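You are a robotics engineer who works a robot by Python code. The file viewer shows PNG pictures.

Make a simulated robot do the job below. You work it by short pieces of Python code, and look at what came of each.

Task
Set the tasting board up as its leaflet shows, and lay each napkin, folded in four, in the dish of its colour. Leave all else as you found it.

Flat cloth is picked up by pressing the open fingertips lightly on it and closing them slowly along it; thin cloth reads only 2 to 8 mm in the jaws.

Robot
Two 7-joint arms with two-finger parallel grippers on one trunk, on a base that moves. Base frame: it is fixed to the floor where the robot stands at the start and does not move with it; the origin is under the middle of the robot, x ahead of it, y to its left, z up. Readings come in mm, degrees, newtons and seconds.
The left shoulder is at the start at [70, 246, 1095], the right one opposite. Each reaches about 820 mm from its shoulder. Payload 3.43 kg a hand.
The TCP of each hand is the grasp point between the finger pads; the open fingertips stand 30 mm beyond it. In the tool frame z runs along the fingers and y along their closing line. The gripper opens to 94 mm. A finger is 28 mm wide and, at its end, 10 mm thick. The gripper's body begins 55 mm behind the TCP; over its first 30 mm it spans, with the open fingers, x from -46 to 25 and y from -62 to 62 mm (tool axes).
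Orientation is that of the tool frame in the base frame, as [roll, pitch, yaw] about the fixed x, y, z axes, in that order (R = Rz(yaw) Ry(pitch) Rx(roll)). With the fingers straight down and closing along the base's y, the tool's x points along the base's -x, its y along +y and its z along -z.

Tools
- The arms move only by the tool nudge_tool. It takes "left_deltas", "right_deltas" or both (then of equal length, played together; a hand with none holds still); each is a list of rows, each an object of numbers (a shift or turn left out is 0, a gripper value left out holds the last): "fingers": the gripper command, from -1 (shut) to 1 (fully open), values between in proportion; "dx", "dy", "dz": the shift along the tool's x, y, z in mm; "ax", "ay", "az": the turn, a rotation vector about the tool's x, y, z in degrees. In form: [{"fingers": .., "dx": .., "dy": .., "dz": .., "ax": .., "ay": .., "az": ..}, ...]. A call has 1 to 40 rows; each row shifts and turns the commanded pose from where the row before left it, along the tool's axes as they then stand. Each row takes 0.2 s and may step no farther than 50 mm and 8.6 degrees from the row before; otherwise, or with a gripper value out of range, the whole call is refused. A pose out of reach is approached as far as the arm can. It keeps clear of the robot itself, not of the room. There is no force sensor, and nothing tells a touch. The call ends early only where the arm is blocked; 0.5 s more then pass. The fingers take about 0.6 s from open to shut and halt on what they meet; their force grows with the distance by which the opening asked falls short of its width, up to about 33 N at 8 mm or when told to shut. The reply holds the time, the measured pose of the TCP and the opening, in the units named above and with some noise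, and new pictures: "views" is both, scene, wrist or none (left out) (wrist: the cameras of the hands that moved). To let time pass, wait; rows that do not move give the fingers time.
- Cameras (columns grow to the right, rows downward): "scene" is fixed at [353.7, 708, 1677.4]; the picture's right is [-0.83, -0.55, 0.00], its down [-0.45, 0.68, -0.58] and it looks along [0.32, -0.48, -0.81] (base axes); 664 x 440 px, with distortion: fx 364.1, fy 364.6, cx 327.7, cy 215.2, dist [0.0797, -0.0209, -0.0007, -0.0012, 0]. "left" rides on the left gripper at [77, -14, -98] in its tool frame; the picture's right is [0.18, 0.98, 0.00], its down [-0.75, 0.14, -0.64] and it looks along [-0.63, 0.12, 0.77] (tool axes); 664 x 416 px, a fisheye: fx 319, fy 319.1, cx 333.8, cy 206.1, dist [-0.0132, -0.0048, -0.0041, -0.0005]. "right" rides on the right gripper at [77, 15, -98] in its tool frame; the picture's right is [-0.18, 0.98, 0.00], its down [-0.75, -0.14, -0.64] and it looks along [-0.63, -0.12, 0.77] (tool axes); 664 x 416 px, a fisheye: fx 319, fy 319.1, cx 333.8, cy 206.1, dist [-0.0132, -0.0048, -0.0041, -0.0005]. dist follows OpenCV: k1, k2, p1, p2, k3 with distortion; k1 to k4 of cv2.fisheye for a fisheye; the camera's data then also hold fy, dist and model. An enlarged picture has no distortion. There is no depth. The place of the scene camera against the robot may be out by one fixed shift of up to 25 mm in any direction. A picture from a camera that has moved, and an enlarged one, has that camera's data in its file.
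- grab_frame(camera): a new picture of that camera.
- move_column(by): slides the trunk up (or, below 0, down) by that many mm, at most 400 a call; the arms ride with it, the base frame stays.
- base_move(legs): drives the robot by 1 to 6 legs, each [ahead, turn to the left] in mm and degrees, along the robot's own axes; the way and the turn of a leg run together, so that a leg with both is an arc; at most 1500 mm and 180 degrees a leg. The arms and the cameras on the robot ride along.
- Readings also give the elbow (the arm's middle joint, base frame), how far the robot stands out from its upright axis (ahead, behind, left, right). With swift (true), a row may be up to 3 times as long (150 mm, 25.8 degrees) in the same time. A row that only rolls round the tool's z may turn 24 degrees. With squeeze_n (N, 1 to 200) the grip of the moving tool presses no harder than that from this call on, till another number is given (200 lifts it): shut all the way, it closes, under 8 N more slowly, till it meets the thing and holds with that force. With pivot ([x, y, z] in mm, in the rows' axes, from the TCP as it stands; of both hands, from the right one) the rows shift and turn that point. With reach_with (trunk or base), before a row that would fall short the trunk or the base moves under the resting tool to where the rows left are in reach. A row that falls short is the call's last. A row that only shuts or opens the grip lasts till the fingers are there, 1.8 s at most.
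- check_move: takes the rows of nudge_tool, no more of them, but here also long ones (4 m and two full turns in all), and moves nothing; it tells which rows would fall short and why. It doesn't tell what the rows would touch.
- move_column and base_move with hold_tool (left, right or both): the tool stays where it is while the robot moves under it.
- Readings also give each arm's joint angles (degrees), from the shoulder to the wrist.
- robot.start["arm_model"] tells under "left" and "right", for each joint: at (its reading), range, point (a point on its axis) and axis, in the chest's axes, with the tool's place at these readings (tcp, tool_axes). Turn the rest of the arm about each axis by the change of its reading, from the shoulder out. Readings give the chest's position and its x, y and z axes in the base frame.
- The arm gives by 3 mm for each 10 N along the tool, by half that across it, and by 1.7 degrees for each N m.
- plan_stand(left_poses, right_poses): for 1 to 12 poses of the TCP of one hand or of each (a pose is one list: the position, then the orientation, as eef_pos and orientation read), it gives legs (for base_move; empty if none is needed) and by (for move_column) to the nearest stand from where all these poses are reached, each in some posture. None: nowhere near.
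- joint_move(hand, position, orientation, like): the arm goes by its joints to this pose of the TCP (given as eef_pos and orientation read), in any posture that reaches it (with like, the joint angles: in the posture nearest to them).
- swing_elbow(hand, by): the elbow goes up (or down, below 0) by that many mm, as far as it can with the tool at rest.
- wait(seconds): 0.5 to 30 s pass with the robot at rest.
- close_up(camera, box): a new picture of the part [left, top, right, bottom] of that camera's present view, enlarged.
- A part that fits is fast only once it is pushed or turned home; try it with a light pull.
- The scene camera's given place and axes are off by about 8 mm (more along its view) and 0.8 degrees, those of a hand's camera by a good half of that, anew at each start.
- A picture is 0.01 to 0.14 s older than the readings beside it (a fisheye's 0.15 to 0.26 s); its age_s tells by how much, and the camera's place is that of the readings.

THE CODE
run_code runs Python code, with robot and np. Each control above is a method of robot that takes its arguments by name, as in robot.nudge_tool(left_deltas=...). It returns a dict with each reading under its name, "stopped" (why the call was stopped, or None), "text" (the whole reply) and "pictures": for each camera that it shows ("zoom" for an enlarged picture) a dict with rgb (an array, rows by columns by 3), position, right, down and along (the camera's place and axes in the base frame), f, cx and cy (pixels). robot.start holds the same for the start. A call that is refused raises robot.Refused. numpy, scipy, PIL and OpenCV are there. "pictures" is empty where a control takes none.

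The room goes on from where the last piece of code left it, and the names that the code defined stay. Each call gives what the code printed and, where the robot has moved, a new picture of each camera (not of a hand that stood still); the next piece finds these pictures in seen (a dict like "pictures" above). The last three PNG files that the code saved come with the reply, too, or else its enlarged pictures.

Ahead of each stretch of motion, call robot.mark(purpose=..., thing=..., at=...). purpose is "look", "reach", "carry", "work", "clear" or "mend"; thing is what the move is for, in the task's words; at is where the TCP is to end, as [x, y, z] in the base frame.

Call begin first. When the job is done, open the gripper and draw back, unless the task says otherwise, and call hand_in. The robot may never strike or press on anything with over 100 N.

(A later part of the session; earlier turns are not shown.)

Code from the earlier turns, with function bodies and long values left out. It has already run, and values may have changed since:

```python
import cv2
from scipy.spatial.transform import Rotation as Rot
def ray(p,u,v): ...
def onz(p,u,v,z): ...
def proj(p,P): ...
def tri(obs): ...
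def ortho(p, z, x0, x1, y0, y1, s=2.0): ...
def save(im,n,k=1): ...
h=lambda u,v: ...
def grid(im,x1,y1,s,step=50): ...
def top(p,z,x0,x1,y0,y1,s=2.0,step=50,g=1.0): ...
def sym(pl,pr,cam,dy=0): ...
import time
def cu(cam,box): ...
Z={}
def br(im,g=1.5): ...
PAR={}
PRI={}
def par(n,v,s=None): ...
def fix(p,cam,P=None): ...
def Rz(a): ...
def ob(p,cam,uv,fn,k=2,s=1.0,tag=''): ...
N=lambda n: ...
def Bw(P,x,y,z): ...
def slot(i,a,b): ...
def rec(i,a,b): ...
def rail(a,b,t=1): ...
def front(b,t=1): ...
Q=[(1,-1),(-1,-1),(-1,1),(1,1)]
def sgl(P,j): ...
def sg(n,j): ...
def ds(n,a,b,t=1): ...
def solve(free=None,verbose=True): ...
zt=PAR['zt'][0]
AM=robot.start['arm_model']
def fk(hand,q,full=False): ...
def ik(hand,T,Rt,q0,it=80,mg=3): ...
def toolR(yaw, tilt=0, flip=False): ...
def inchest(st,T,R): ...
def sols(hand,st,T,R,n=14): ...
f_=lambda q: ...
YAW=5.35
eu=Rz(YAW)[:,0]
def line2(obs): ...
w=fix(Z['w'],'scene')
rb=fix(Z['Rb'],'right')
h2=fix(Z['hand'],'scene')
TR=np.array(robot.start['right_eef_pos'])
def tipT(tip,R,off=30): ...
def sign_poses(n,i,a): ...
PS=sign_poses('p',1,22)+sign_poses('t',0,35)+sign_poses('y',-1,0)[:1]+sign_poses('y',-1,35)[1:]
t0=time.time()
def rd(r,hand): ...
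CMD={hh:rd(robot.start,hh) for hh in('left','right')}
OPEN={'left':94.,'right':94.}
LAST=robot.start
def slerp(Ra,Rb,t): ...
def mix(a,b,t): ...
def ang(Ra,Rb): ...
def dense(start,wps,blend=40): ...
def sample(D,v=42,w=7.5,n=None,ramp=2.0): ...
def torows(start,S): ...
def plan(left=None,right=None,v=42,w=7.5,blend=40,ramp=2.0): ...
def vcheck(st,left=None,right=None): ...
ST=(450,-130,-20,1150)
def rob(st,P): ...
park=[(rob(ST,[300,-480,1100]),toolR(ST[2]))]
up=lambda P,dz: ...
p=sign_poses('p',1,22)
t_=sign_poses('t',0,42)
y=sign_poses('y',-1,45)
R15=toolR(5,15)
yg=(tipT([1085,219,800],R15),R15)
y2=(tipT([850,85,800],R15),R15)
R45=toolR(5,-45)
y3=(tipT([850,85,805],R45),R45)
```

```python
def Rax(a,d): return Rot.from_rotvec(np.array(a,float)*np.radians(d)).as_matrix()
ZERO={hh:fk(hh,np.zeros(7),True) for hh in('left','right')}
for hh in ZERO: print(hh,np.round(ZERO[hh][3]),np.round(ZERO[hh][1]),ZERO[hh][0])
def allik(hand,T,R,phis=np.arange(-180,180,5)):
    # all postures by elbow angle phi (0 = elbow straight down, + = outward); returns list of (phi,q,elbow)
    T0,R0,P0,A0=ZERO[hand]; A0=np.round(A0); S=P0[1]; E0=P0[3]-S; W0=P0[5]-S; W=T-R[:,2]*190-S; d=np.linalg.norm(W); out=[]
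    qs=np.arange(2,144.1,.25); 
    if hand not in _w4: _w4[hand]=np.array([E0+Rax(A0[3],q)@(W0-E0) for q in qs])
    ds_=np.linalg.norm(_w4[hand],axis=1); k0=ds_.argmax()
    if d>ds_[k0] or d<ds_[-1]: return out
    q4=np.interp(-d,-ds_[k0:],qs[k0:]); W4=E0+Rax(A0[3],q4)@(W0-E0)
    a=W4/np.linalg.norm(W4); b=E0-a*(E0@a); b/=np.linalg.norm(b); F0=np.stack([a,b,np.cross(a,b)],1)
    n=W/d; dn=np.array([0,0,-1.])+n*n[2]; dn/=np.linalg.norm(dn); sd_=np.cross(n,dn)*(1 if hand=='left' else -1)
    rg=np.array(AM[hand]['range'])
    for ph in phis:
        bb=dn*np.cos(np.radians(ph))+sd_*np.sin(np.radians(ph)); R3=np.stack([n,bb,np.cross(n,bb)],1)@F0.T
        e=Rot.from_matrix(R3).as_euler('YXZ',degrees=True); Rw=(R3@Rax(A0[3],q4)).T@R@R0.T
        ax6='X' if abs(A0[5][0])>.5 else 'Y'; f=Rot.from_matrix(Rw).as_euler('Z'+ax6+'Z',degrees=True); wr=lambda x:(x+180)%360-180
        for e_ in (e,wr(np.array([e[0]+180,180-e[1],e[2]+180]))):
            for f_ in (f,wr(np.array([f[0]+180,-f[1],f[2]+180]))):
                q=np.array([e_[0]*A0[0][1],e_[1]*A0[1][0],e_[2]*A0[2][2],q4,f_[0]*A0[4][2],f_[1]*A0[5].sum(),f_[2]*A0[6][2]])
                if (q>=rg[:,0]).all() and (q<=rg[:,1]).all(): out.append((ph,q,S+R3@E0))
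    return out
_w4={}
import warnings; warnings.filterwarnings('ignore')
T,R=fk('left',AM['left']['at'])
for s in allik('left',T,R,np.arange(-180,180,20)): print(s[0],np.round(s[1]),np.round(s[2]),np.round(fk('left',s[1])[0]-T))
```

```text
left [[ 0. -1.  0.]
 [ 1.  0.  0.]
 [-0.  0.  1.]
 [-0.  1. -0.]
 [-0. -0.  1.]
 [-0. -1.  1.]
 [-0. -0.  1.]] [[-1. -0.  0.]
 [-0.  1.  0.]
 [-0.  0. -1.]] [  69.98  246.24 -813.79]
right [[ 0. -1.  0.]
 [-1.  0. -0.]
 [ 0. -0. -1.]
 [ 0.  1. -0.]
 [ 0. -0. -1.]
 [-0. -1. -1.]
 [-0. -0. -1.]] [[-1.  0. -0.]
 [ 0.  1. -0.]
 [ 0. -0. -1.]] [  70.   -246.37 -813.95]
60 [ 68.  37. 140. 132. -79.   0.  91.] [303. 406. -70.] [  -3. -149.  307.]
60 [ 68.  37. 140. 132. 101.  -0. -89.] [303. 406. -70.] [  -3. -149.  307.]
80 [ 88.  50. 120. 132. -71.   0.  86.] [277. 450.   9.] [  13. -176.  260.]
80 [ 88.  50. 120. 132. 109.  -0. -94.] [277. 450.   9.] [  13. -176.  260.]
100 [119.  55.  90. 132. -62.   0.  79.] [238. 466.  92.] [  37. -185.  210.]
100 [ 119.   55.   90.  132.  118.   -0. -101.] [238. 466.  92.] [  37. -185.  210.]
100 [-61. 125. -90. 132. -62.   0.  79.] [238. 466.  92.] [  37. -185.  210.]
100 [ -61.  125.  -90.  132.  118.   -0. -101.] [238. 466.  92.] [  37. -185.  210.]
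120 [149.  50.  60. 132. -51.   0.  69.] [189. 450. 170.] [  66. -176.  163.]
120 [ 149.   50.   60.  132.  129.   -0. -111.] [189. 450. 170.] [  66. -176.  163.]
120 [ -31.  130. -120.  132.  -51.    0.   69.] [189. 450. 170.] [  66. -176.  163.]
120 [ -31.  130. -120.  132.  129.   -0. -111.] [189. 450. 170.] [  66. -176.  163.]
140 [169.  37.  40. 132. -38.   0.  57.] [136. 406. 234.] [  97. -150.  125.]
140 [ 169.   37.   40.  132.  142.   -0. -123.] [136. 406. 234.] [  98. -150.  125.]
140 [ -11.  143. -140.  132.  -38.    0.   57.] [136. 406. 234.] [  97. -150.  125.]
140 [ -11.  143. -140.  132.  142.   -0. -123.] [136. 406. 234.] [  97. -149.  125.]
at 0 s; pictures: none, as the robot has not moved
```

```python
def allik(hand,T,R,phis=np.arange(0,200,5)):
    T0,R0,P0,A0=ZERO[hand]; a6=A0[5]; A0=np.round(A0); S=P0[1]; E0=P0[3]-S; W0=P0[5]-S; W=T-R[:,2]*190-S; d=np.linalg.norm(W); out=[]
    qs=np.arange(2,144.1,.25); ds_=np.linalg.norm(_w4.setdefault(hand,None) if _w4.get(hand) is not None else _w4.__setitem__(hand,np.array([E0+Rax(A0[3],q)@(W0-E0) for q in qs])) or _w4[hand],axis=1); k0=ds_.argmax()
    if d>ds_[k0] or d<ds_[-1]: return out
    q4=np.interp(-d,-ds_[k0:],qs[k0:]); R4=Rax(A0[3],q4); W4=E0+R4@(W0-E0)
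    a=W4/np.linalg.norm(W4); b=E0-a*(E0@a); b/=np.linalg.norm(b); F0=np.stack([a,b,np.cross(a,b)],1)
    n=W/d; dn=np.array([0,0,-1.])+n*n[2]; dn/=np.linalg.norm(dn); sd_=np.cross(n,dn)*(1 if hand=='left' else -1)
    rg=np.array(AM[hand]['range']); wr=lambda x:(x+180)%360-180; c2=a6[2]**2
    for ph in phis:
        bb=dn*np.cos(np.radians(ph))+sd_*np.sin(np.radians(ph)); R3=np.stack([n,bb,np.cross(n,bb)],1)@F0.T
        Rw=(R3@R4).T@R@R0.T; c6=(Rw[2,2]-c2)/(1-c2)
        if abs(c6)>1: continue
        e=Rot.from_matrix(R3).as_euler('YXZ',degrees=True)
        for sg_ in(1,-1):
            q6=sg_*np.degrees(np.arccos(c6)); R6=Rax(a6,q6)
            t5=np.degrees(np.arctan2(Rw[1,2],Rw[0,2])-np.arctan2(R6[1,2],R6[0,2])); R7=(Rz(t5)@R6).T@Rw; t7=np.degrees(np.arctan2(R7[1,0],R7[0,0]))
            q=np.array([e[0]*A0[0][1],e[1]*A0[1][0],e[2]*A0[2][2],q4,wr(t5*A0[4][2]),q6,wr(t7*A0[6][2])])
            if (q>=rg[:,0]).all() and (q<=rg[:,1]).all(): out.append((ph,q,S+R3@E0))
    return out
for hh in('left','right'):
    T,R=fk(hh,AM[hh]['at'])
    for s in allik(hh,T,R,np.arange(0,200,20)): print(hh,s[0],np.round(s[1]),np.round(s[2]),np.round(fk(hh,s[1])[0]-T))
def rngs(hand,st,P):
    s=allik(hand,*inchest(st,*P)); o=''
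    for sg_ in(1,-1):
        x=[a for a in s if a[1][5]*sg_>0]
        o+=('%s ph %3d-%3d n%2d j5 %4d..%4d j7 %4d..%4d | '%('+-'[sg_<0],x[0][0],x[-1][0],len(x),x[0][1][4],x[-1][1][4],x[0][1][6],x[-1][1][6])) if x else ('+-'[sg_<0]+' none'+' '*40+'| ')
    return o+('j4 %d'%s[0][1][3] if s else '')
def survey(st,L,hand='left'):
    print(st)
    for n,P in L: print('  %-8s'%n,rngs(hand,st,P))
LS=[('p up',up(p[0],100)),('p grasp',p[0]),('p pre',p[2]),('p in',p[1]),('t up',up(t_[0],100)),('t grasp',t_[0]),('t pre',t_[2]),('t in',t_[1]),('y grasp',yg),('y down',y2),('y re',y3),('y pre',y[2]),('y in',y[1])]
survey(ST,LS)
```

```text
left 80 [  88.   50.  120.  132.   51.  146. -153.] [277. 450.   9.] [-0. -0.  0.]
left 80 [  88.   50.  120.  132.  -12. -146.  144.] [277. 450.   9.] [-0. -0. -0.]
left 100 [ 119.   55.   90.  132.   78.  118. -141.] [238. 466.  92.] [-0. -0.  0.]
left 100 [ 119.   55.   90.  132.  -22. -118.  119.] [238. 466.  92.] [-0. -0. -0.]
left 120 [ 149.   50.   60.  132.   99.   98. -141.] [189. 450. 170.] [ 0. -0.  0.]
left 120 [149.  50.  60. 132. -21. -98. 100.] [189. 450. 170.] [-0. -0. -0.]
left 140 [ 169.   37.   40.  132.  119.   83. -147.] [136. 406. 234.] [ 0. -0.  0.]
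left 140 [169.  37.  40. 132. -14. -83.  81.] [136. 406. 234.] [-0. -0. -0.]
right 80 [  86.   54.  114.  125.   47.  138. -161.] [ 262. -465.   -2.] [-0.  0.  0.]
right 80 [  86.   54.  114.  125.  -27. -138.  125.] [ 262. -465.   -2.] [0. 0. 0.]
right 100 [ 119.   56.   80.  125.   74.  112. -149.] [ 234. -471.   84.] [-0.  0.  0.]
right 100 [ 119.   56.   80.  125.  -33. -112.  104.] [ 234. -471.   84.] [0. 0. 0.]
right 120 [ 146.   48.   50.  125.   95.   92. -147.] [ 202. -447.  164.] [-0.  0.  0.]
right 120 [146.  48.  50. 125. -30. -92.  88.] [ 202. -447.  164.] [0. 0. 0.]
right 140 [ 163.   34.   32.  125.  116.   76. -152.] [ 168. -395.  230.] [-0.  0.  0.]
right 140 [163.  34.  32. 125. -21. -76.  70.] [ 168. -395.  230.] [0. 0. 0.]
(450, -130, -20, 1150)
  p up     + ph  65-165 n21 j5   31.. 153 j7 -167..-170 | - ph  60-195 n28 j5  -29..  47 j7  135..  28 | j4 95
  p grasp  + ph  60-165 n22 j5   25.. 155 j7 -167..-168 | - ph  45-195 n31 j5  -51..  47 j7  124..  21 | j4 90
  p pre    + ph   0-195 n17 j5   30.. -99 j7   89..  12 | - ph   0-195 n17 j5  -87.. 128 j7  -28..-118 | j4 90
  p in     + ph   0-195 n18 j5   33.. -97 j7   85..   9 | - ph   0-195 n18 j5  -88.. 130 j7  -36..-122 | j4 85
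  t up     + ph  30-180 n25 j5   18..-159 j7 -134..-169 | - ph  30-190 n33 j5  -35..  73 j7  171..  48 | j4 104
  t grasp  + ph  25-175 n26 j5   12..-157 j7 -141..-169 | - ph  25-185 n33 j5  -55..  68 j7  149..  40 | j4 96
  t pre    + ph   0-195 n18 j5   -4.. -89 j7  100..  20 | - ph   0-195 n18 j5  -99.. 122 j7    5..-128 | j4 122
  t in     + ph   0-195 n18 j5    0.. -83 j7  100..  12 | - ph   0-195 n18 j5 -104.. 128 j7   -5..-135 | j4 120
  y grasp  + ph   0-195 n18 j5  -41..-136 j7  123.. 121 | - ph   0-195 n22 j5 -131..  55 j7   33.. -45 | j4 93
  y down   + none                                        | - none                                        | 
  y re     + ph 110-180 n 8 j5   84.. 160 j7 -171.. 159 | - ph  80-195 n24 j5  -25..  39 j7  105..  11 | j4 100
  y pre    + none                                        | - none                                        | 
  y in     + ph   0-195 n17 j5  -11.. -54 j7  120..   3 | - ph   0-195 n20 j5 -123.. 155 j7    8..-145 | j4 141
at 0 s; pictures: none, as the robot has not moved
```

```python
ST=(450,-130,-20,1230)
R10=toolR(5,10); yg=(tipT([1085,219,800],R10),R10); y2=(tipT([850,70,800],R10),R10); R45=toolR(5,-40); y3=(tipT([850,70,805],R45),R45)
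y=sign_poses('y',-1,40)
LS=[('p up',up(p[0],100)),('p grasp',p[0]),('p pre',p[2]),('p in',p[1]),('t up',up(t_[0],100)),('t grasp',t_[0]),('t pre',t_[2]),('t in',t_[1]),('y grasp',yg),('y down',y2),('y dn up',up(y2,60)),('y re',y3),('y pre',y[2]),('y in',y[1])]
def dishpose(c,yaw,wall,z):  # wall 0 far,1 left,2 near,3 right
    d=Rz(yaw+90*wall)[:,0]; return np.array([c[0],c[1],z])+d*63
for n,i in(('p',1),('t',0),('y',-1)):
    D=PAR['D'+n]; c_=rec(i,0,0)(PAR)
    LS+=[(n+' dishL',(dishpose(D,D[2],1,zt+42),toolR(D[2]))),(n+' upL',(dishpose(D,D[2],1,zt+110),toolR(D[2]))),(n+' recL',(dishpose(c_,YAW,1,zt+52),toolR(YAW))),(n+' recN',(dishpose(c_,YAW,2,zt+52),toolR(YAW+90))),(n+' recNup',(dishpose(c_,YAW,2,zt+110),toolR(YAW+90)))]
survey(ST,LS)
```

```text
(450, -130, -20, 1230)
  p up     + ph  45-165 n23 j5   -6.. 155 j7  169..-168 | - ph  45-195 n31 j5  -43..  46 j7  132..  22 | j4 91
  p grasp  + ph  35-170 n25 j5   -9.. 163 j7  171..-171 | - ph  35-195 n33 j5  -75..  47 j7  105..  19 | j4 81
  p pre    + ph   0-195 n19 j5   36.. -96 j7   81..   7 | - ph   0-195 n19 j5  -88.. 131 j7  -43..-124 | j4 81
  p in     + ph   0-195 n21 j5   39.. -95 j7   76..   6 | - ph   0-195 n21 j5  -88.. 132 j7  -51..-125 | j4 74
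  t up     + ph  30-175 n25 j5   20..-158 j7 -135..-168 | - ph  30-190 n33 j5  -52..  74 j7  151..  40 | j4 98
  t grasp  + ph  25-170 n25 j5   16..-159 j7 -142..-168 | - ph  25-185 n33 j5  -70..  70 j7  129..  36 | j4 85
  t pre    + ph   0-195 n20 j5    4.. -79 j7  100..   7 | - ph   0-195 n20 j5 -108.. 132 j7  -12..-139 | j4 117
  t in     + ph   0-195 n21 j5    8.. -76 j7   99..   2 | - ph   0-195 n21 j5 -111.. 137 j7  -21..-143 | j4 112
  y grasp  + ph   0-195 n18 j5  -35..-145 j7  130.. 131 | - ph   0-195 n23 j5 -140..  47 j7   25.. -35 | j4 80
  y down   + ph 100-195 n20 j5   20.. -24 j7 -113..  27 | - ph 100-165 n14 j5 -119..-149 j7  106.. 163 | j4 134
  y dn up  + ph 110-195 n18 j5   32.. -32 j7 -108..  38 | - ph 110-195 n14 j5 -109.. 158 j7  108..-129 | j4 142
  y re     + ph  90-175 n13 j5   59.. 160 j7 -170.. 168 | - ph  75-195 n25 j5  -47..  39 j7   93..   6 | j4 94
  y pre    + ph   0-195 n19 j5    1.. -52 j7  121..  -9 | - ph   0-180 n17 j5 -126.. 163 j7   -6..-166 | j4 138
  y in     + ph   0-195 n21 j5    6.. -51 j7  120.. -15 | - ph   0- 75 n16 j5 -128..-150 j7  -14..  49 | j4 132
  p dishL  + ph   0-125 n26 j5  -51..  82 j7 -143.. -59 | - ph   0-125 n26 j5 -128.. -67 j7  139.. 150 | j4 92
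  p upL    + ph   0-135 n28 j5  -73..  96 j7 -165.. -62 | - ph   0-135 n28 j5 -106.. -54 j7  160.. 146 | j4 99
  p recL   + ph   0-105 n22 j5  -37..  74 j7   79.. 117 | - ph   0-195 n26 j5 -142..  34 j7  -25.. -54 | j4 47
  p recN   + ph   0- 85 n14 j5  -48..  46 j7  155..-144 | - ph   0-195 n20 j5 -131..  35 j7   72..  17 | j4 80
  p recNup + ph   0- 75 n13 j5  -62..  35 j7  141..-151 | - ph   0-195 n18 j5 -117..  35 j7   86..  18 | j4 86
  t dishL  + ph  45-185 n29 j5   -9.. -15 j7 -134..  50 | - ph  45-170 n23 j5 -115..-155 j7  119..-154 | j4 140
  t upL    + none                                        | - none                                        | 
  t recL   + ph   0-195 n20 j5  -53..-155 j7   73..  95 | - ph   0-195 n23 j5 -126..  39 j7    0.. -69 | j4 92
  t recN   + ph   0-195 n16 j5  -58..-128 j7  155.. 161 | - ph   0-195 n21 j5 -121..  61 j7   92..  -9 | j4 112
  t recNup + ph  25-195 n10 j5  -45..-141 j7  164.. 170 | - ph  25-195 n14 j5  -82..  50 j7  128..   2 | j4 118
  y dishL  + ph   0-130 n27 j5  -50..  46 j7 -132..  -4 | - ph   0-130 n17 j5 -129..-108 j7  149..-159 | j4 133
  y upL    + ph  20-145 n26 j5  -53..  66 j7 -133..  -3 | - ph  20-145 n26 j5  -88.. -95 j7 -169..-165 | j4 142
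  y recL   + ph   0-195 n23 j5  -58..-116 j7   83..  79 | - ph   0-195 n25 j5 -121..  71 j7   21.. -92 | j4 117
  y recN   + ph  10-195 n22 j5  -45.. -56 j7 -169.. 111 | - ph   0-195 n22 j5 -125.. 132 j7  109.. -60 | j4 133
  y recNup + ph  25-195 n16 j5  -44.. -85 j7 -169.. 140 | - ph  25-195 n15 j5  -86.. 102 j7  148.. -32 | j4 140
at 0 s; pictures: none, as the robot has not moved
```

```python
def show(r):
    print(r['stopped'],'t',r.get('time'),'base',r.get('robot x, y, heading'),'chest',r.get('chest position'))
    for hh in('left','right'):
        T,R=rd(r,hh); print(' ',hh,T,r[hh+'_orientation'],'open',r[hh+'_opening'],'err',T-CMD[hh][0],np.degrees(Rot.from_matrix(R@CMD[hh][1].T).as_rotvec()),'q',np.round(r[hh+'_joint angles']),'elbow',np.round(r[hh+'_elbow']))
def sync(r,hands=('left','right')):
    global LAST; LAST=r
    for hh in hands: CMD[hh]=rd(r,hh)
robot.mark(purpose='reach',thing='pink sign',at=[760,-85,1150])
r=robot.move_column(by=105); sync(r)
r=robot.base_move(legs=[[193,-20],[224,0]]); sync(r); show(r); print(r['text'])
print({k:v for k,v in r['pictures']['scene'].items() if k!='rgb'})
```

```text
None t 5.2 base [390.8, -108.0, -20.0] chest [392.7, -108.5, 1199.6]
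  left [ 751.2  -81.1 1150.6] [180.0, -0.1, 160.4] open 93.8 err [0. 0. 0.] [0. 0. 0.] q [ 138.   53.   71.  132.   91.  106. -140.] elbow [ 746.  256. 1342.]
  right [ 699.9 -400.6 1116.7] [180.0, 0.0, 160.4] open 93.9 err [0. 0. 0.] [0. 0. 0.] q [164.  32.  31. 125. -20. -75.  68.] elbow [ 414. -529. 1435.]
time: 5.2
left_eef_pos: [751.2, -81.1, 1150.6]
left_orientation: [180.0, -0.1, 160.4]
left_opening: 93.8
left_joint angles: [138.1, 52.8, 70.9, 132.1, 90.9, 105.6, -139.9]
left_elbow: [746.2, 255.9, 1341.8]
right_eef_pos: [699.9, -400.6, 1116.7]
right_orientation: [180.0, 0.0, 160.4]
right_opening: 93.9
right_joint angles: [163.9, 32.5, 30.8, 125.1, -19.9, -74.8, 68.5]
right_elbow: [414.1, -529.1, 1434.7]
trunk travel left (down, up): [-780.0, 60.0]
robot x, y, heading: [390.8, -108.0, -20.0]
stands out: [446.0, 272.0, 530.0, 465.0]
chest position: [392.7, -108.5, 1199.6]
chest axes: [[0.9414, -0.3374, -0.0019], [0.3374, 0.9414, 0.0001], [0.0017, -0.0008, 1.0]]
{'position': array([ 353.7,  708. , 1677.4]), 'right': array([-0.83, -0.55,  0.  ]), 'down': array([-0.45,  0.68, -0.58]), 'along': array([ 0.32, -0.48, -0.81]), 'f': 364.1, 'cx': 327.7, 'cy': 215.2, 'fy': 364.6, 'dist': array([ 0.08, -0.02, -0.  , -0.  ,  0.  ]), 'model': 'radial', 'age_s': 0.053}
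at 5 s; pictures: scene, right, left
```

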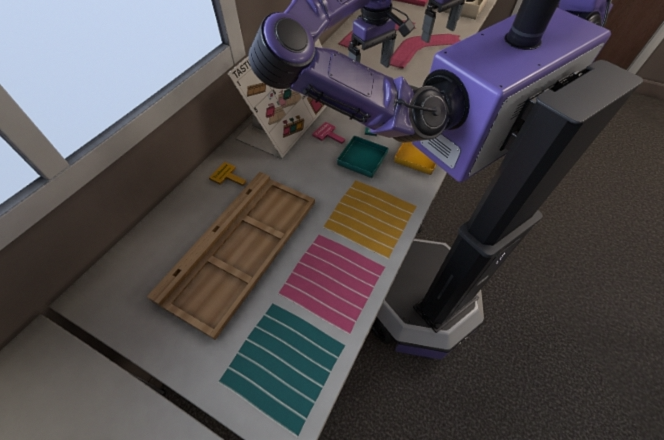

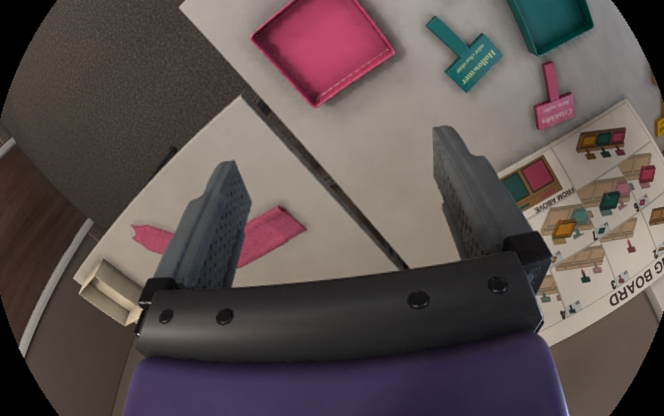

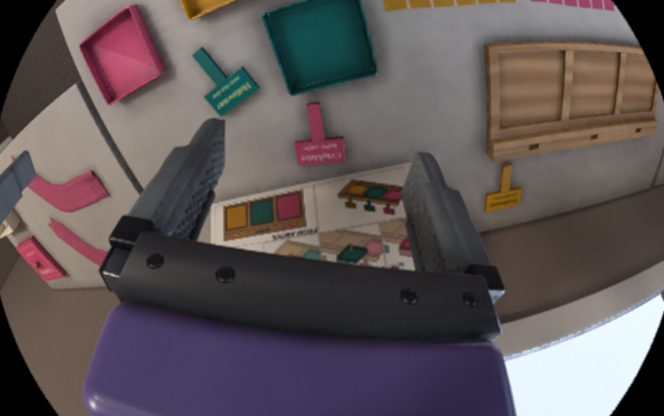

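```python
np.set_printoptions(precision=4)
for i in range(4):
    g=robot.grab_frame(camera='left'); q=g['pictures']['left']; print(q['position'],q['along'],q['right'],g.get('left_eef_pos'),g.get('time'))
print(g['text'])
np.set_printoptions(precision=2)
Z['L2a']=cu('left',[185,35,360,175]); Z['L2b']=cu('left',[475,30,600,220]); Z['R2a']=cu('right',[415,5,590,140])
print(Z['L2a']['position'],Z['L2b']['position'])
for k in('L2a','L2b','R2a'): save(br(Z[k]['rgb'],1.2),k+'.png',2)
```

```text
[ 673.5  -69.2 1247.5] [ 0.6318 -0.0988 -0.7687] [0.1565 0.9877 0.0017] None None
[ 673.5  -69.2 1247.5] [ 0.6318 -0.0988 -0.7687] [0.1565 0.9877 0.0017] None None
[ 673.5  -69.2 1247.5] [ 0.6318 -0.0988 -0.7687] [0.1565 0.9877 0.0017] None None
[ 673.5  -69.2 1247.5] [ 0.6318 -0.0988 -0.7687] [0.1565 0.9877 0.0017] None None
taken
[ 673.5  -69.2 1247.5] [ 673.5  -69.2 1247.5]
at 5 s; pictures: L2a.png, L2b.png, R2a.png
```

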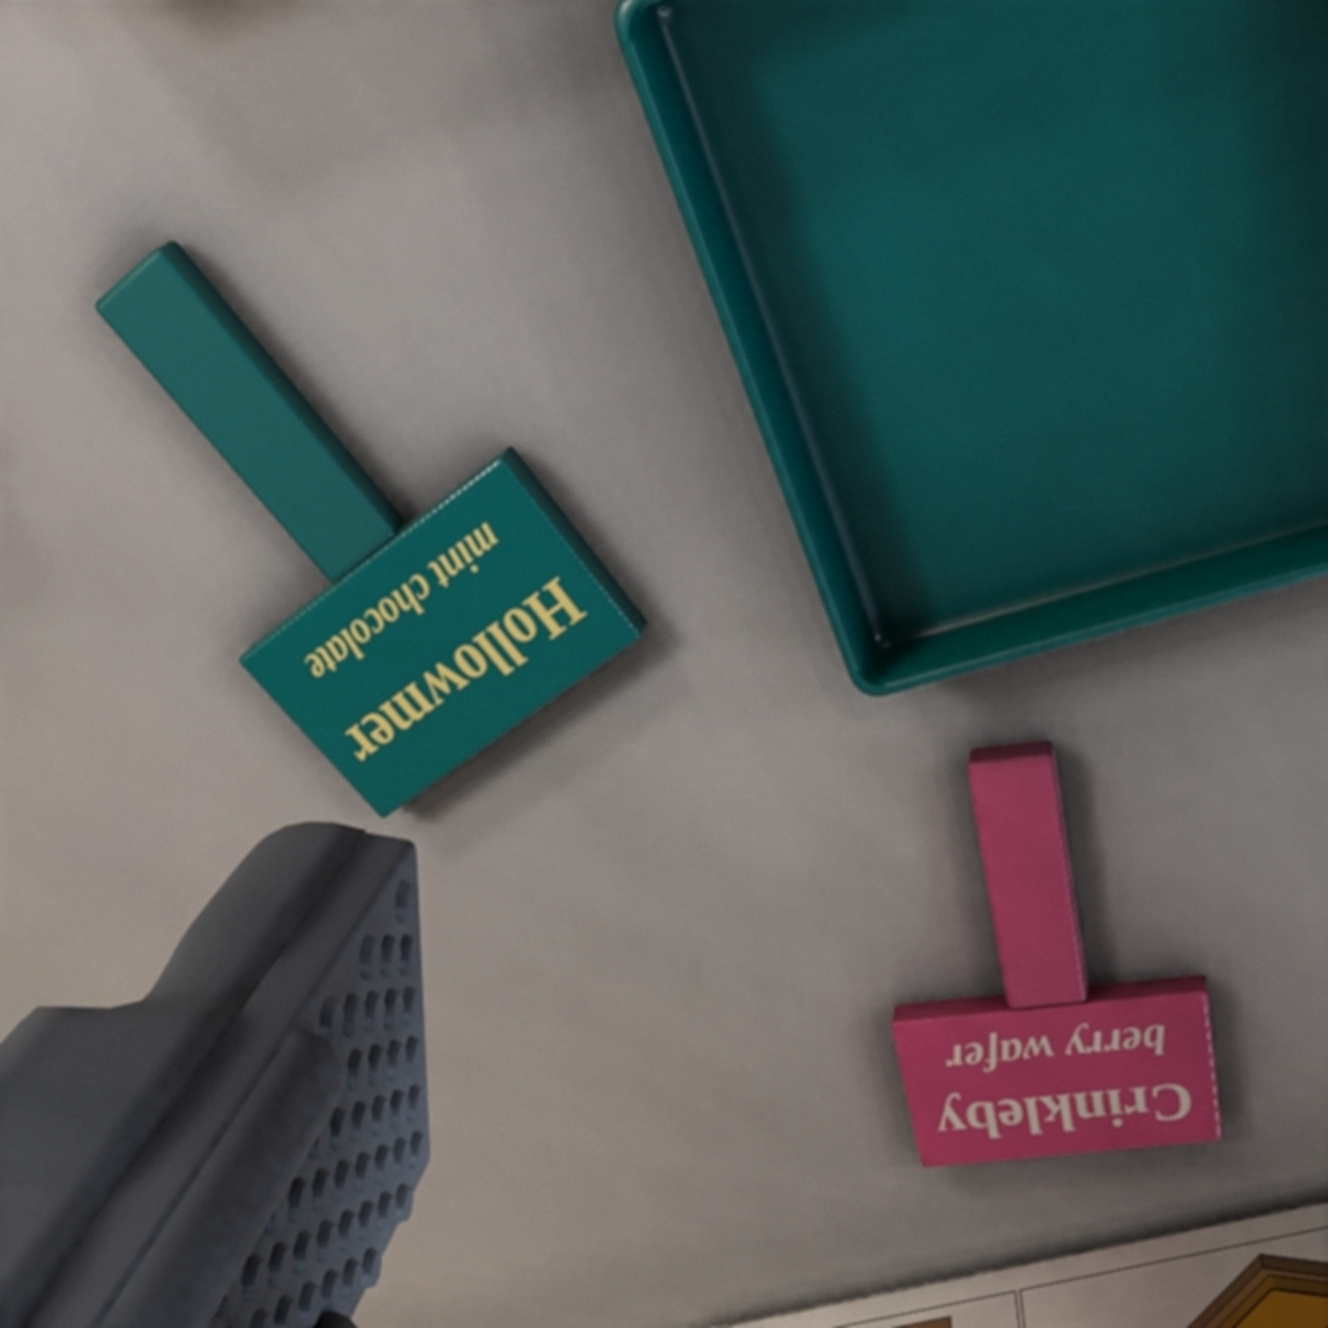

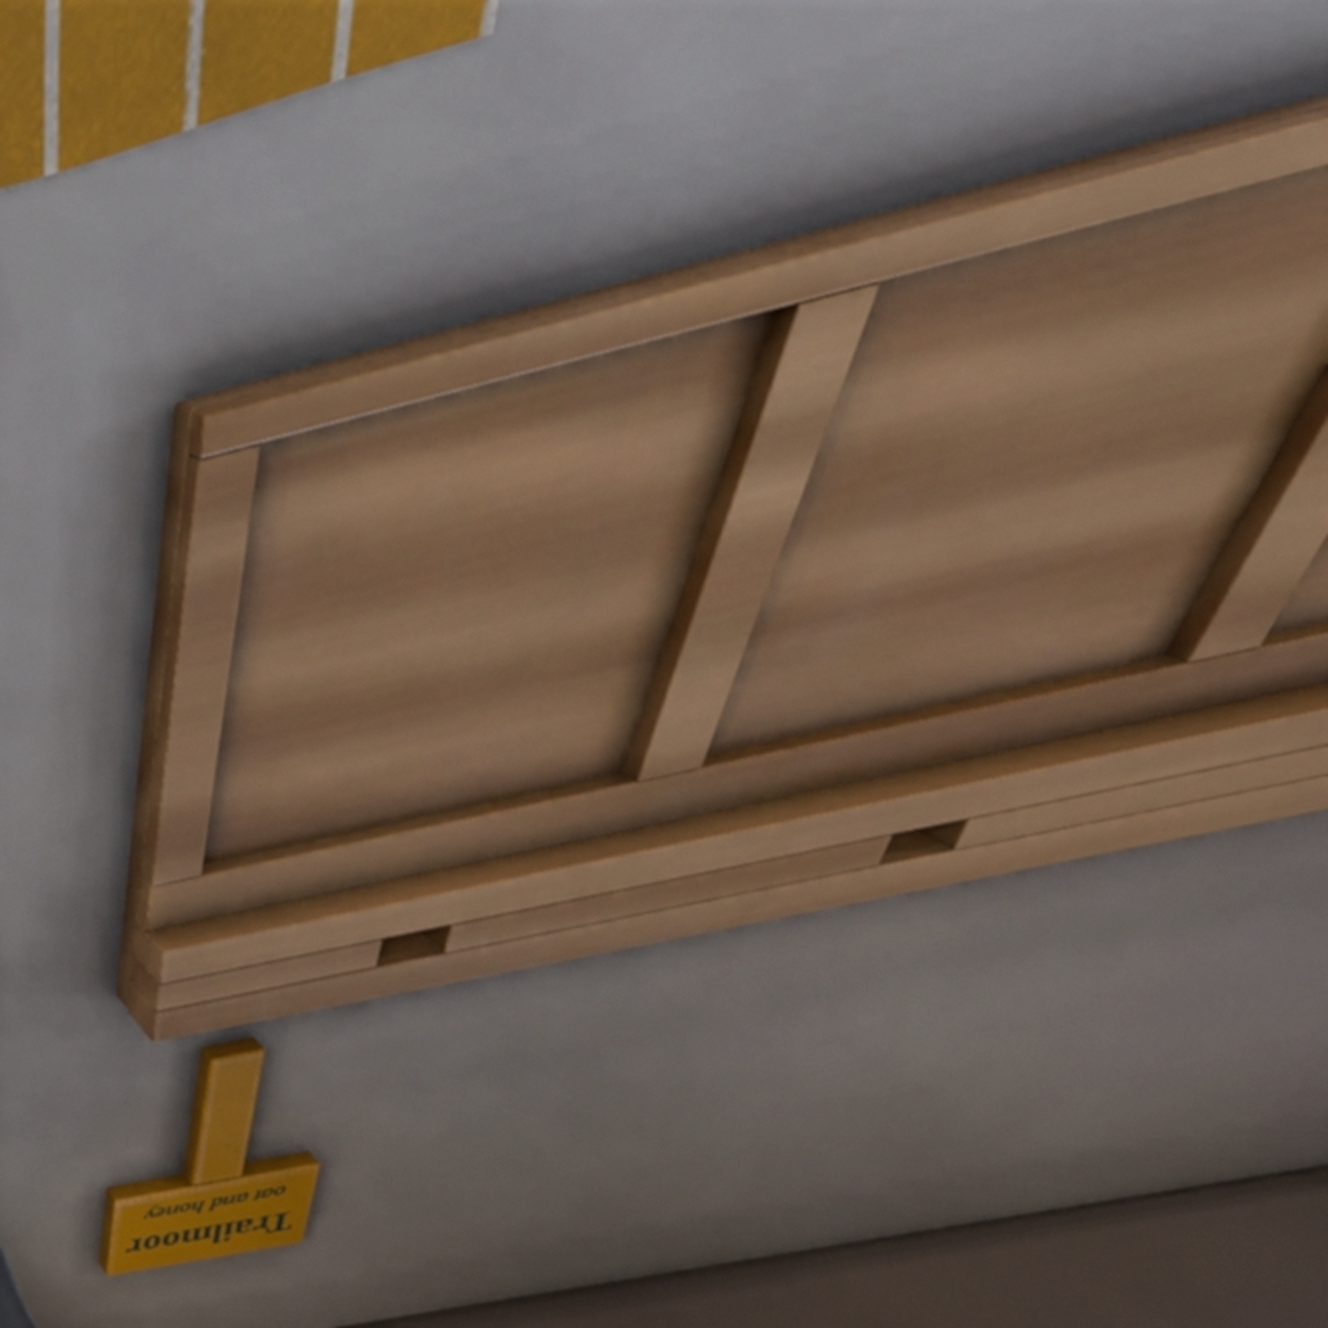

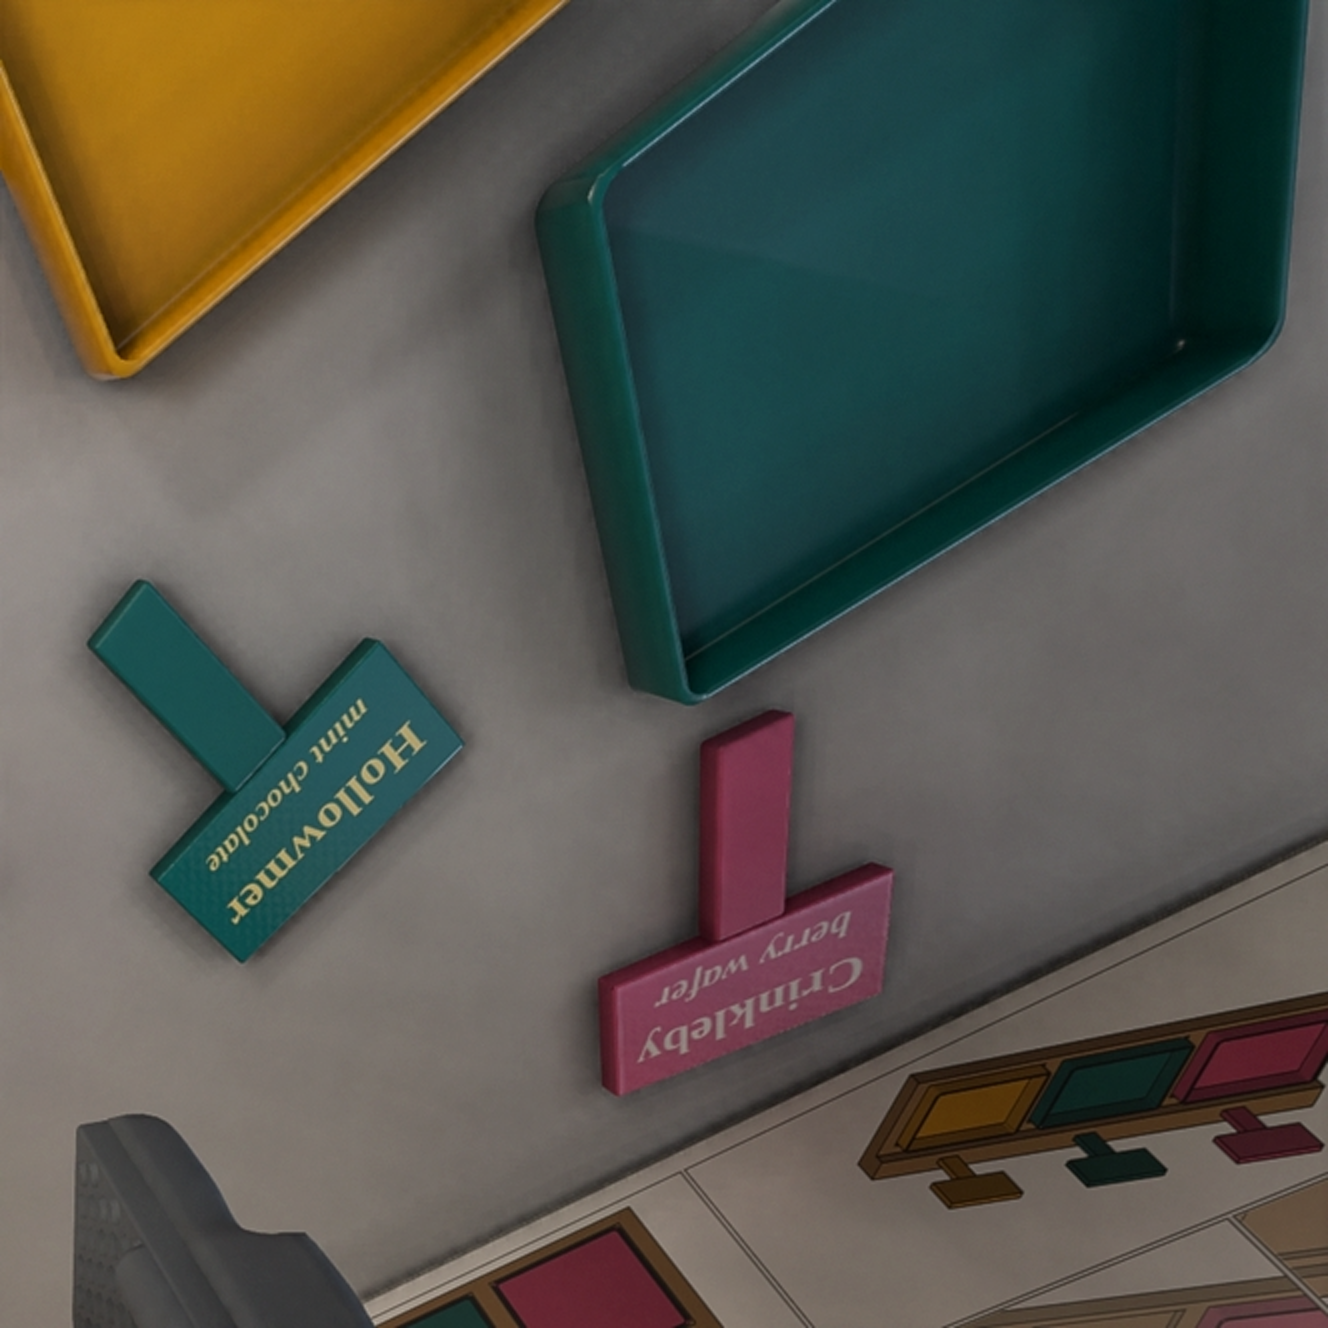

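```python
MOUNT={}
for hh,pics in (('left',[(Z['La'],robot.start),(Z['L2a'],r)]),('right',[(Z['Ra'],robot.start),(Z['R2a'],r)])):
    As=[];ps=[]
    for q,rr in pics:
        T,R=rd(rr,hh); As.append(R.T@np.stack([q['right'],q['down'],q['along']],1)); ps.append(R.T@(q['position']-T))
    print(hh,ps,ang(As[0],As[1])); MOUNT[hh]=(np.array([77,-14 if hh=='left' else 15,-98.]),Rot.from_matrix(As).mean().as_matrix())
NG=[0]
def repose(q,hh,T,R,grp=None):
    m,A=MOUNT[hh]; q['position']=T+R@m; q['right'],q['down'],q['along']=(R@A).T; q['T']=T; q['R']=R
    if grp: q['grp']=grp
    return q
def newgrp(s=.35,a=.08):
    NG[0]+=1; n='g%d'%NG[0]; par(n,np.zeros(6),[s]*3+[a]*3); return n
for hh,rr,keys in (('left',robot.start,['La','Lb','Ld']),('right',robot.start,['Ra','Rb','Rd']),('left',r,['L2a','L2b']),('right',r,['R2a'])):
    g=newgrp()
    for k in keys: repose(Z[k],hh,*rd(rr,hh),g)
def obs_sign(pic,cam,n,d,s=1.0):
    for j,uv in d.items(): ob(pic,cam,uv,sg(n,j),s=s,tag='sign'+n)
obs_sign(Z['L2a'],'left','t',{0:(641,634),1:(382,818),2:(239,660),3:(503,459),5:(95,304),6:(162,249)})
obs_sign(Z['L2a'],'left','p',{0:(1221,1139),1:(922,1167),2:(892,1021),3:(1207,992),4:(1204,976),5:(969,761),6:(1054,754),7:(1053,741)})
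obs_sign(Z['R2a'],'right','t',{0:(465,744),1:(243,964),2:(163,884),3:(384,644),5:(100,648),6:(151,585)})
obs_sign(Z['R2a'],'right','p',{0:(883,992),1:(617,1096),2:(616,985),3:(893,871),5:(719,748),6:(795,714),9:(598,979),11:(602,1085)})
obs_sign(Z['L2b'],'left','y',{0:(304,1240),1:(107,1276),2:(115,1200),3:(320,1162),6:(264,1047),5:(211,1058)})
for i,cs in [(-1,[(376,966),(382,939),(451,926),(445,952)]),(0,[(879,865),(891,835),(967,819),(955,849)])]:
    for q,uv in zip(Q,cs): ob(Z['L2b'],'left',uv,slot(i,*q),tag='board')
for i,cs in [(-1,[(202,875),(259,445),(799,305),(637,781)]),(0,[(704,767),(880,285),None,(1188,660)]),(1,[(1263,645),None,None,None])]:
    for q,uv in zip(Q,cs):
        if uv: ob(Z['L2b'],'left',uv,rec(i,*q),tag='board')
for uv,fn in [((154,1041),rail(1,-1)),((163,950),rail(-1,-1)),((205,416),front(-1)),((176,404),front(-1,0))]: ob(Z['L2b'],'left',uv,fn,tag='board')
ob(Z['L2b'],'left',(491,35),N('yfl'),tag='nap')
ob(Z['L2a'],'left',(866,693),ds('t',1,-1),s=2.5,tag='disht'); ob(Z['R2a'],'right',(692,704),ds('t',1,-1),s=2.5,tag='disht'); ob(Z['R2a'],'right',(1281,338),ds('t',1,1),s=2.5,tag='disht'); ob(Z['R2a'],'right',(590,192),ds('t',-1,-1),s=2.5,tag='disht')
SD=solve()
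def rep(names=None):
    for n in names or [k for k in PAR if k[0] not in 'gn']: print(n,PAR[n],'+-',SD[n][:3] if n in SD else '')
rep()
```

```text
left [array([ 77.37, -14.1 , -99.17]), array([ 77.36, -14.85, -96.77])] 0.24040451263553753
right [array([ 76.41,  13.47, -95.79]), array([ 76.35,  13.79, -96.7 ])] 0.23595328315225755
rms 0.5807686837808943
scene [  4.99 -23.72   7.35  -0.36  -0.36  -0.71] +- [3.92 3.14 3.86]
left [ 2.67  0.9  -2.46 -0.32  0.12 -0.13] +- [2.56 1.98 2.77]
right [-6.12 -0.67  3.28  0.58 -0.34  0.03] +- [2.26 1.84 2.65]
zt [791.27] +- [2.72]
B [935.6  398.46   5.33] +- [3.51 3.67 0.14]
bd [152.92  21.62  10.77  33.07  19.21 133.37 103.65 235.84  18.77 181.59] +- [0.43 0.25 0.27]
sd [79.99 43.16  8.29 19.17 85.9 ] +- [0.29 0.24 0.3 ]
Sp [ 934.23 -128.17   -2.81] +- [2.8  2.82 0.19]
St [ 804.01 -244.66   23.11] +- [2.47 2.52 0.19]
Sy [1089.99  220.36    5.38] +- [3.52 3.54 0.24]
dd [127.55  24.7 ] +- [0.54 0.53]
Dp [ 683.62 -414.5     7.47] +- [2.36 2.49 0.46]
Dt [752.01 -94.07   6.7 ] +- [2.57 2.67 0.29]
Dy [ 603.58 -212.03    6.88] +- [2.28 2.39 0.28]
at 5 s; pictures: none, as the robot has not moved
```

```python
for hh,k in(('left','Lf'),('right','Rf')):
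    Z[k]=repose(cu(hh,[205,105,460,230]),hh,*rd(r,hh)); q=fix(Z[k],hh); T,R=rd(r,hh); im=cv2.resize(br(Z[k]['rgb'],1.5),None,fx=2,fy=2,interpolation=cv2.INTER_CUBIC)
    for a in(14,-14):
        for b in(47,-47):
            uv=proj(q,T+R@[a,b,30])[0]*2+.5; print(hh,a,b,uv); cv2.circle(im,tuple(int(x) for x in uv),4,(255,0,0),1)
    save(im,k+'.png')
```

```text
left 14 47 [1136.67  584.23]
left 14 -47 [152.42 411.98]
left -14 47 [1038.89  806.26]
left -14 -47 [161.11 670.3 ]
right 14 47 [1246.51  439.54]
right 14 -47 [222.68 616.65]
right -14 47 [1232.67  706.16]
right -14 -47 [321.35 844.81]
at 5 s; pictures: Lf.png, Rf.png
```

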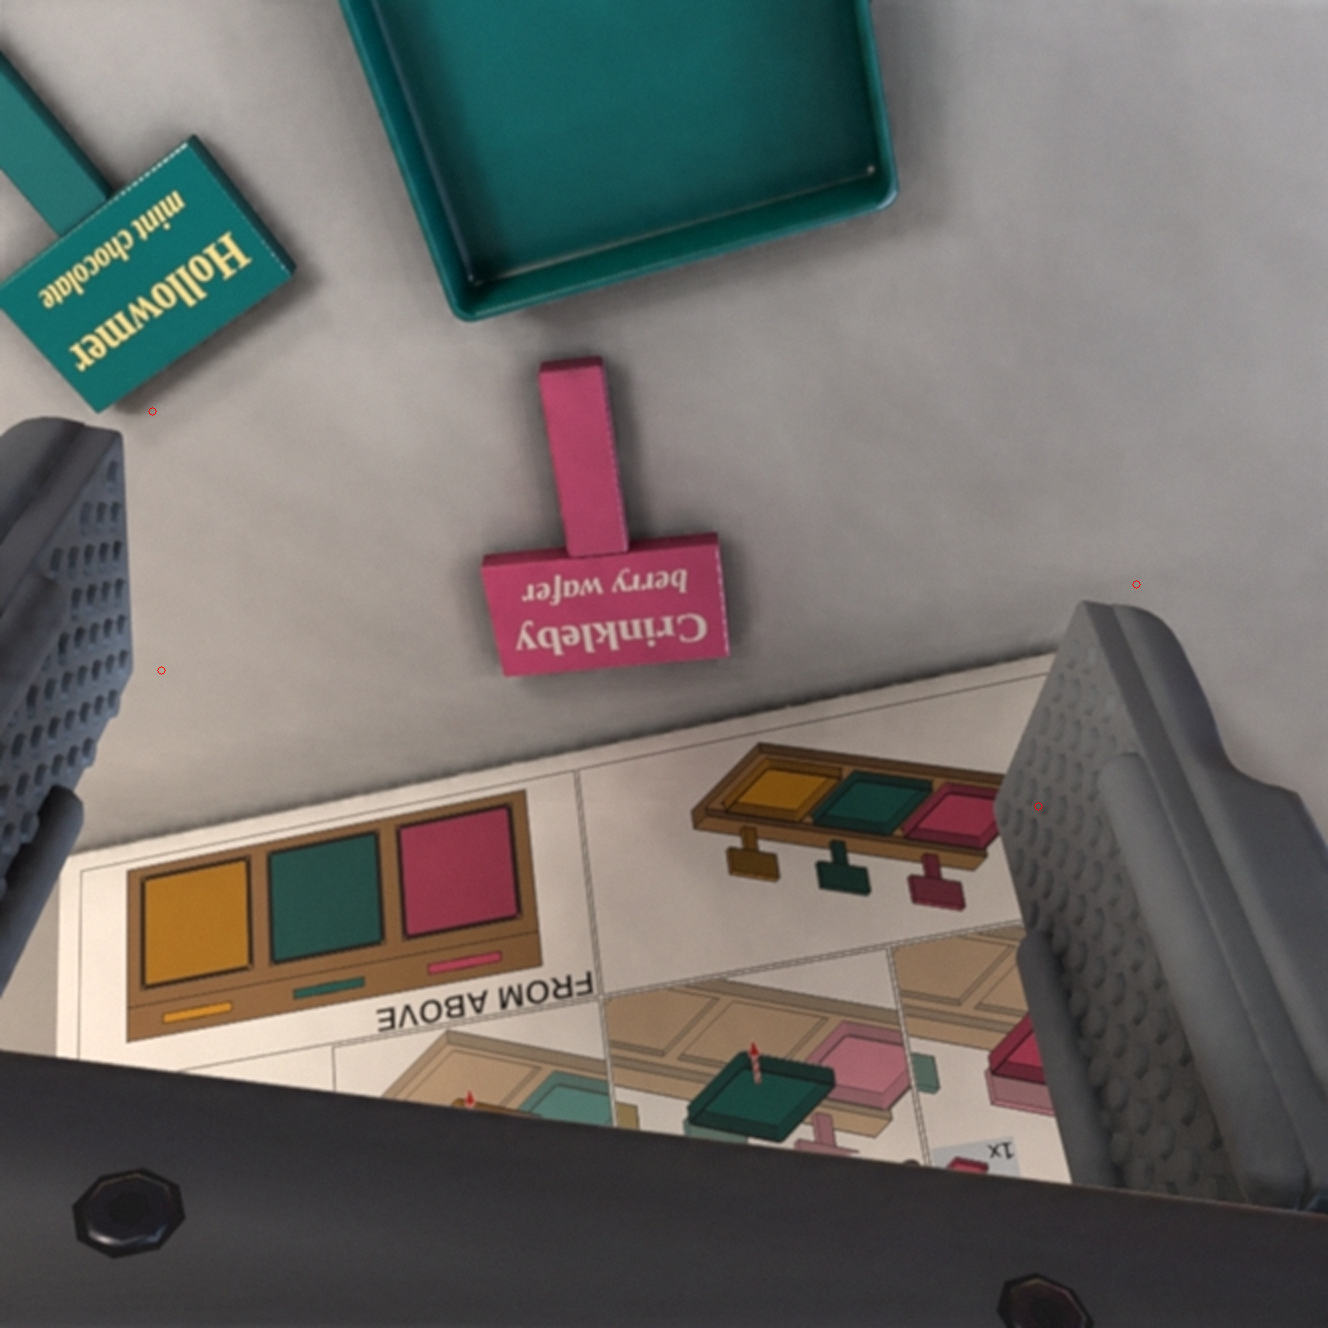

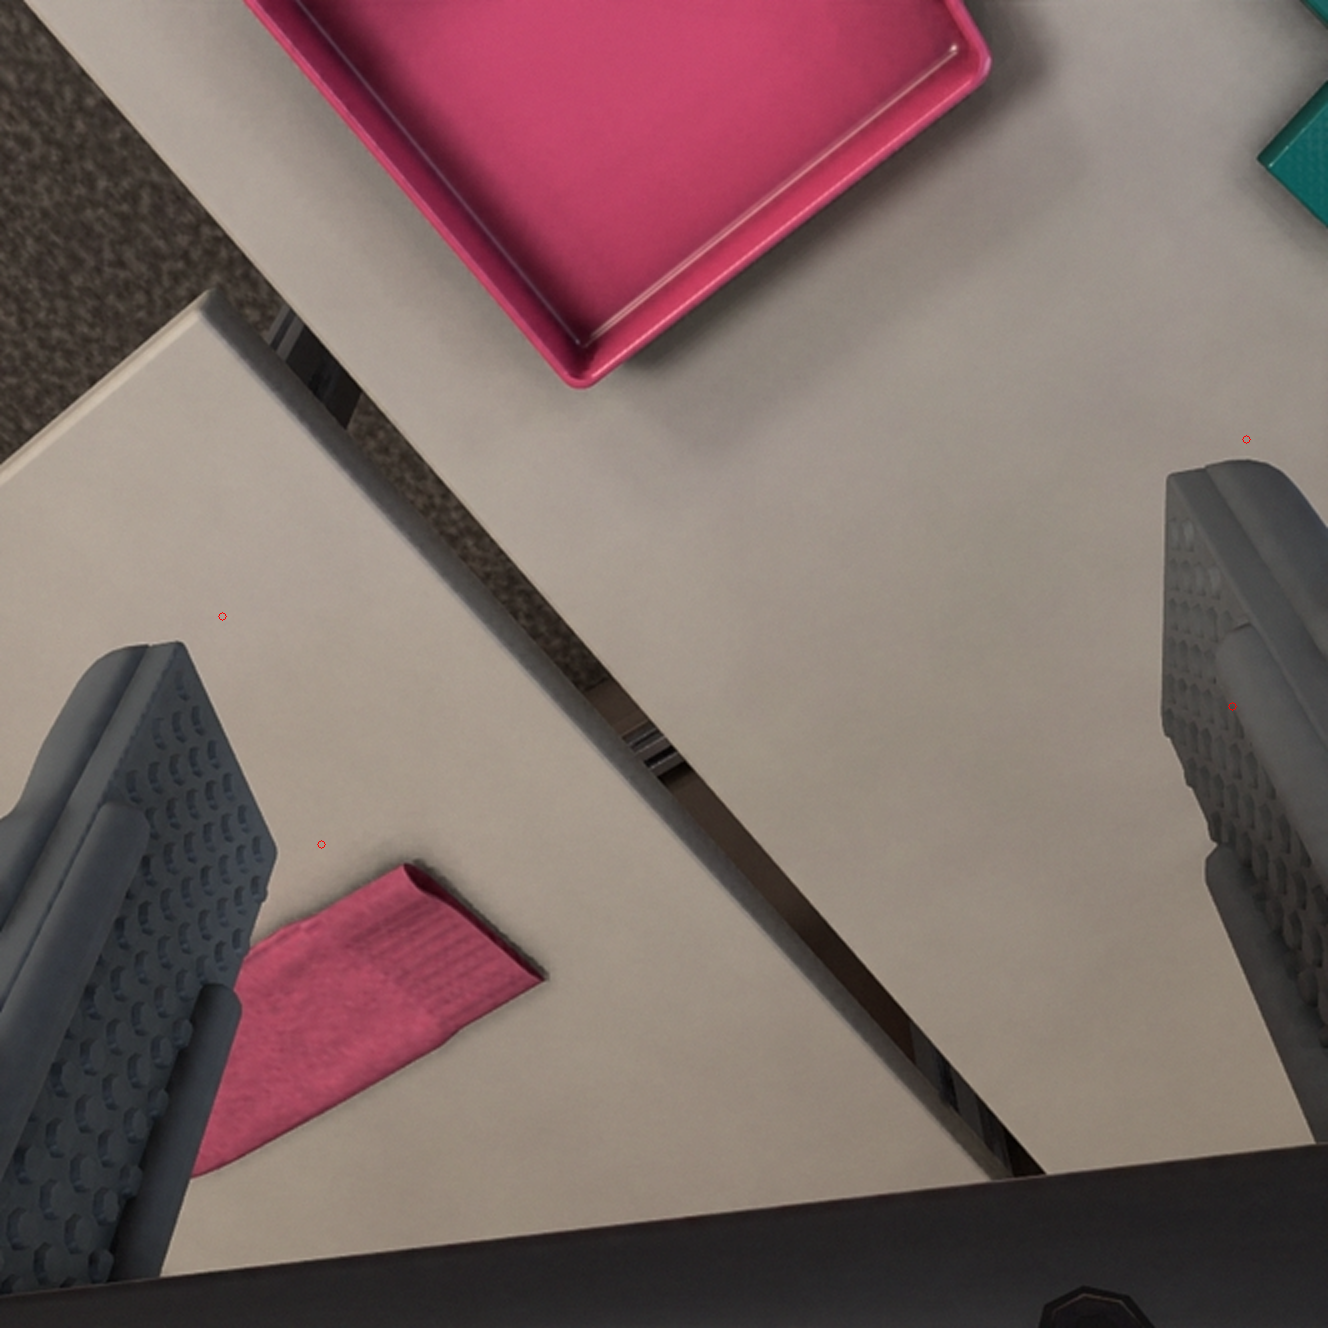

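```python
par('fg',[13,46.9,30],[1,.3,.4])
PRI['left']=(np.zeros(6),np.array([4,4,4,.5,.5,.5])); PRI['right']=(np.zeros(6),np.array([4,4,4,.5,.5,.5]))
for hh,k,cs in(('left','Lf',[(1084,600),(123,431),(995,803),(132,668)]),('right','Rf',[(1167,474),(182,641),(1162,722),(278,852)])):
    for (a,b),uv in zip([(1,1),(1,-1),(-1,1),(-1,-1)],cs):
        ob(Z[k],hh,uv,(lambda a,b,T,R:(lambda P:T+R@(P['fg']*[a,b,1])))(a,b,Z[k]['T'],Z[k]['R']),s=1.2,tag='finger')
SD=solve(); rep(); print(PAR['fg']); zt=PAR['zt'][0]
def stand(r): 
    c=r['chest position']; A=r['chest axes']; return (c[0],c[1],np.degrees(np.arctan2(A[0][1],A[0][0])),c[2])
ST=stand(r); print(ST)
p=sign_poses('p',1,22)
Rp=toolR(80,40); PK=(np.array([740,-540,1060.]),Rp)
for s in allik('right',*inchest(ST,*PK),np.arange(0,200,20)): print('R',s[0],np.round(s[1]),np.round(rob(ST,s[2])+[0,0,ST[3]]))
pre=(p[0][0]+[-25,0,85],p[0][1])
for s in allik('left',*inchest(ST,*pre),np.arange(0,200,20)): print('L',s[0],np.round(s[1]),np.round(rob(ST,s[2])+[0,0,ST[3]]))
```

```text
rms 0.5963468782888118
scene [  7.12 -20.44   2.43  -0.36  -0.51  -0.85] +- [2.   1.71 1.92]
left [ 6.38  0.54 -5.11 -0.35  0.26 -0.27] +- [0.27 0.42 1.08]
right [-0.8  -2.25 -0.12  0.51 -0.27 -0.11] +- [0.29 0.46 1.05]
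zt [793.54] +- [1.24]
B [932.47 404.27   5.52] +- [1.43 1.   0.09]
bd [152.93  21.63  10.78  33.08  19.15 133.39 103.65 235.85  18.76 181.58] +- [0.29 0.25 0.27]
sd [79.88 43.12  8.29 19.15 85.82] +- [0.24 0.23 0.3 ]
Sp [ 932.72 -122.24   -2.62] +- [1.12 0.67 0.16]
St [ 803.   -238.93   23.29] +- [0.94 0.62 0.15]
Sy [1087.46  226.7     5.57] +- [1.53 0.95 0.21]
dd [127.49  24.74] +- [0.46 0.52]
Dp [ 683.06 -408.87    7.66] +- [1.27 1.31 0.45]
Dt [750.57 -88.78   6.85] +- [0.99 0.7  0.27]
Dy [ 602.07 -206.36    7.01] +- [0.95 0.62 0.26]
fg [13.29 46.72 30.03] +- [0.14 0.3  0.4 ]
[13.29 46.72 30.03]
(392.7, -108.5, np.float64(-19.717800323281384), 1199.6)
R 80 [ 64.  72. 121.  98.  89. 105.  72.] [ 386. -653. 1165.]
R 80 [  64.   72.  121.   98.  -25. -105.  -41.] [ 386. -653. 1165.]
R 100 [119.  72.  57.  98. 111.  91.  69.] [ 385. -652. 1240.]
R 100 [119.  72.  57.  98. -15. -91. -57.] [ 385. -652. 1240.]
R 120 [144.  60.  22.  98. 133.  81.  61.] [ 401. -632. 1310.]
R 120 [144.  60.  22.  98.  -1. -81. -73.] [ 401. -632. 1310.]
R 140 [150.  44.   5.  98. 154.  77.  48.] [ 432. -595. 1367.]
R 140 [150.  44.   5.  98.  17. -77. -89.] [ 432. -595. 1367.]
R 160 [ 150.   28.   -7.   98.   39.  -79. -104.] [ 474. -546. 1405.]
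R 180 [ 146.   12.  -17.   98.   60.  -86. -115.] [ 522. -490. 1417.]
L 60 [  55.   31.  124.   81.  -48. -140.  114.] [ 795.  146. 1063.]
L 80 [  70.   36.  100.   81.   53.  120. -159.] [ 815.  159. 1120.]
L 80 [  70.   36.  100.   81.  -45. -120.  102.] [ 815.  159. 1120.]
L 100 [  87.   36.   76.   81.   78.  103. -153.] [ 827.  153. 1181.]
L 100 [  87.   36.   76.   81.  -38. -103.   91.] [ 827.  153. 1181.]
L 120 [ 102.   30.   53.   81.  101.   89. -153.] [ 829.  128. 1238.]
L 120 [102.  30.  53.  81. -27. -89.  79.] [ 829.  128. 1238.]
L 140 [ 113.   20.   34.   81.  124.   78. -158.] [ 820.   88. 1284.]
L 140 [113.  20.  34.  81. -12. -78.  66.] [ 820.   88. 1284.]
L 160 [ 119.    8.   18.   81.  147.   72. -169.] [ 802.   37. 1315.]
L 160 [119.   8.  18.  81.   7. -72.  51.] [ 802.   37. 1315.]
L 180 [122.  -6.   4.  81.  30. -72.  38.] [ 776.  -18. 1325.]
at 5 s; pictures: none, as the robot has not moved
```

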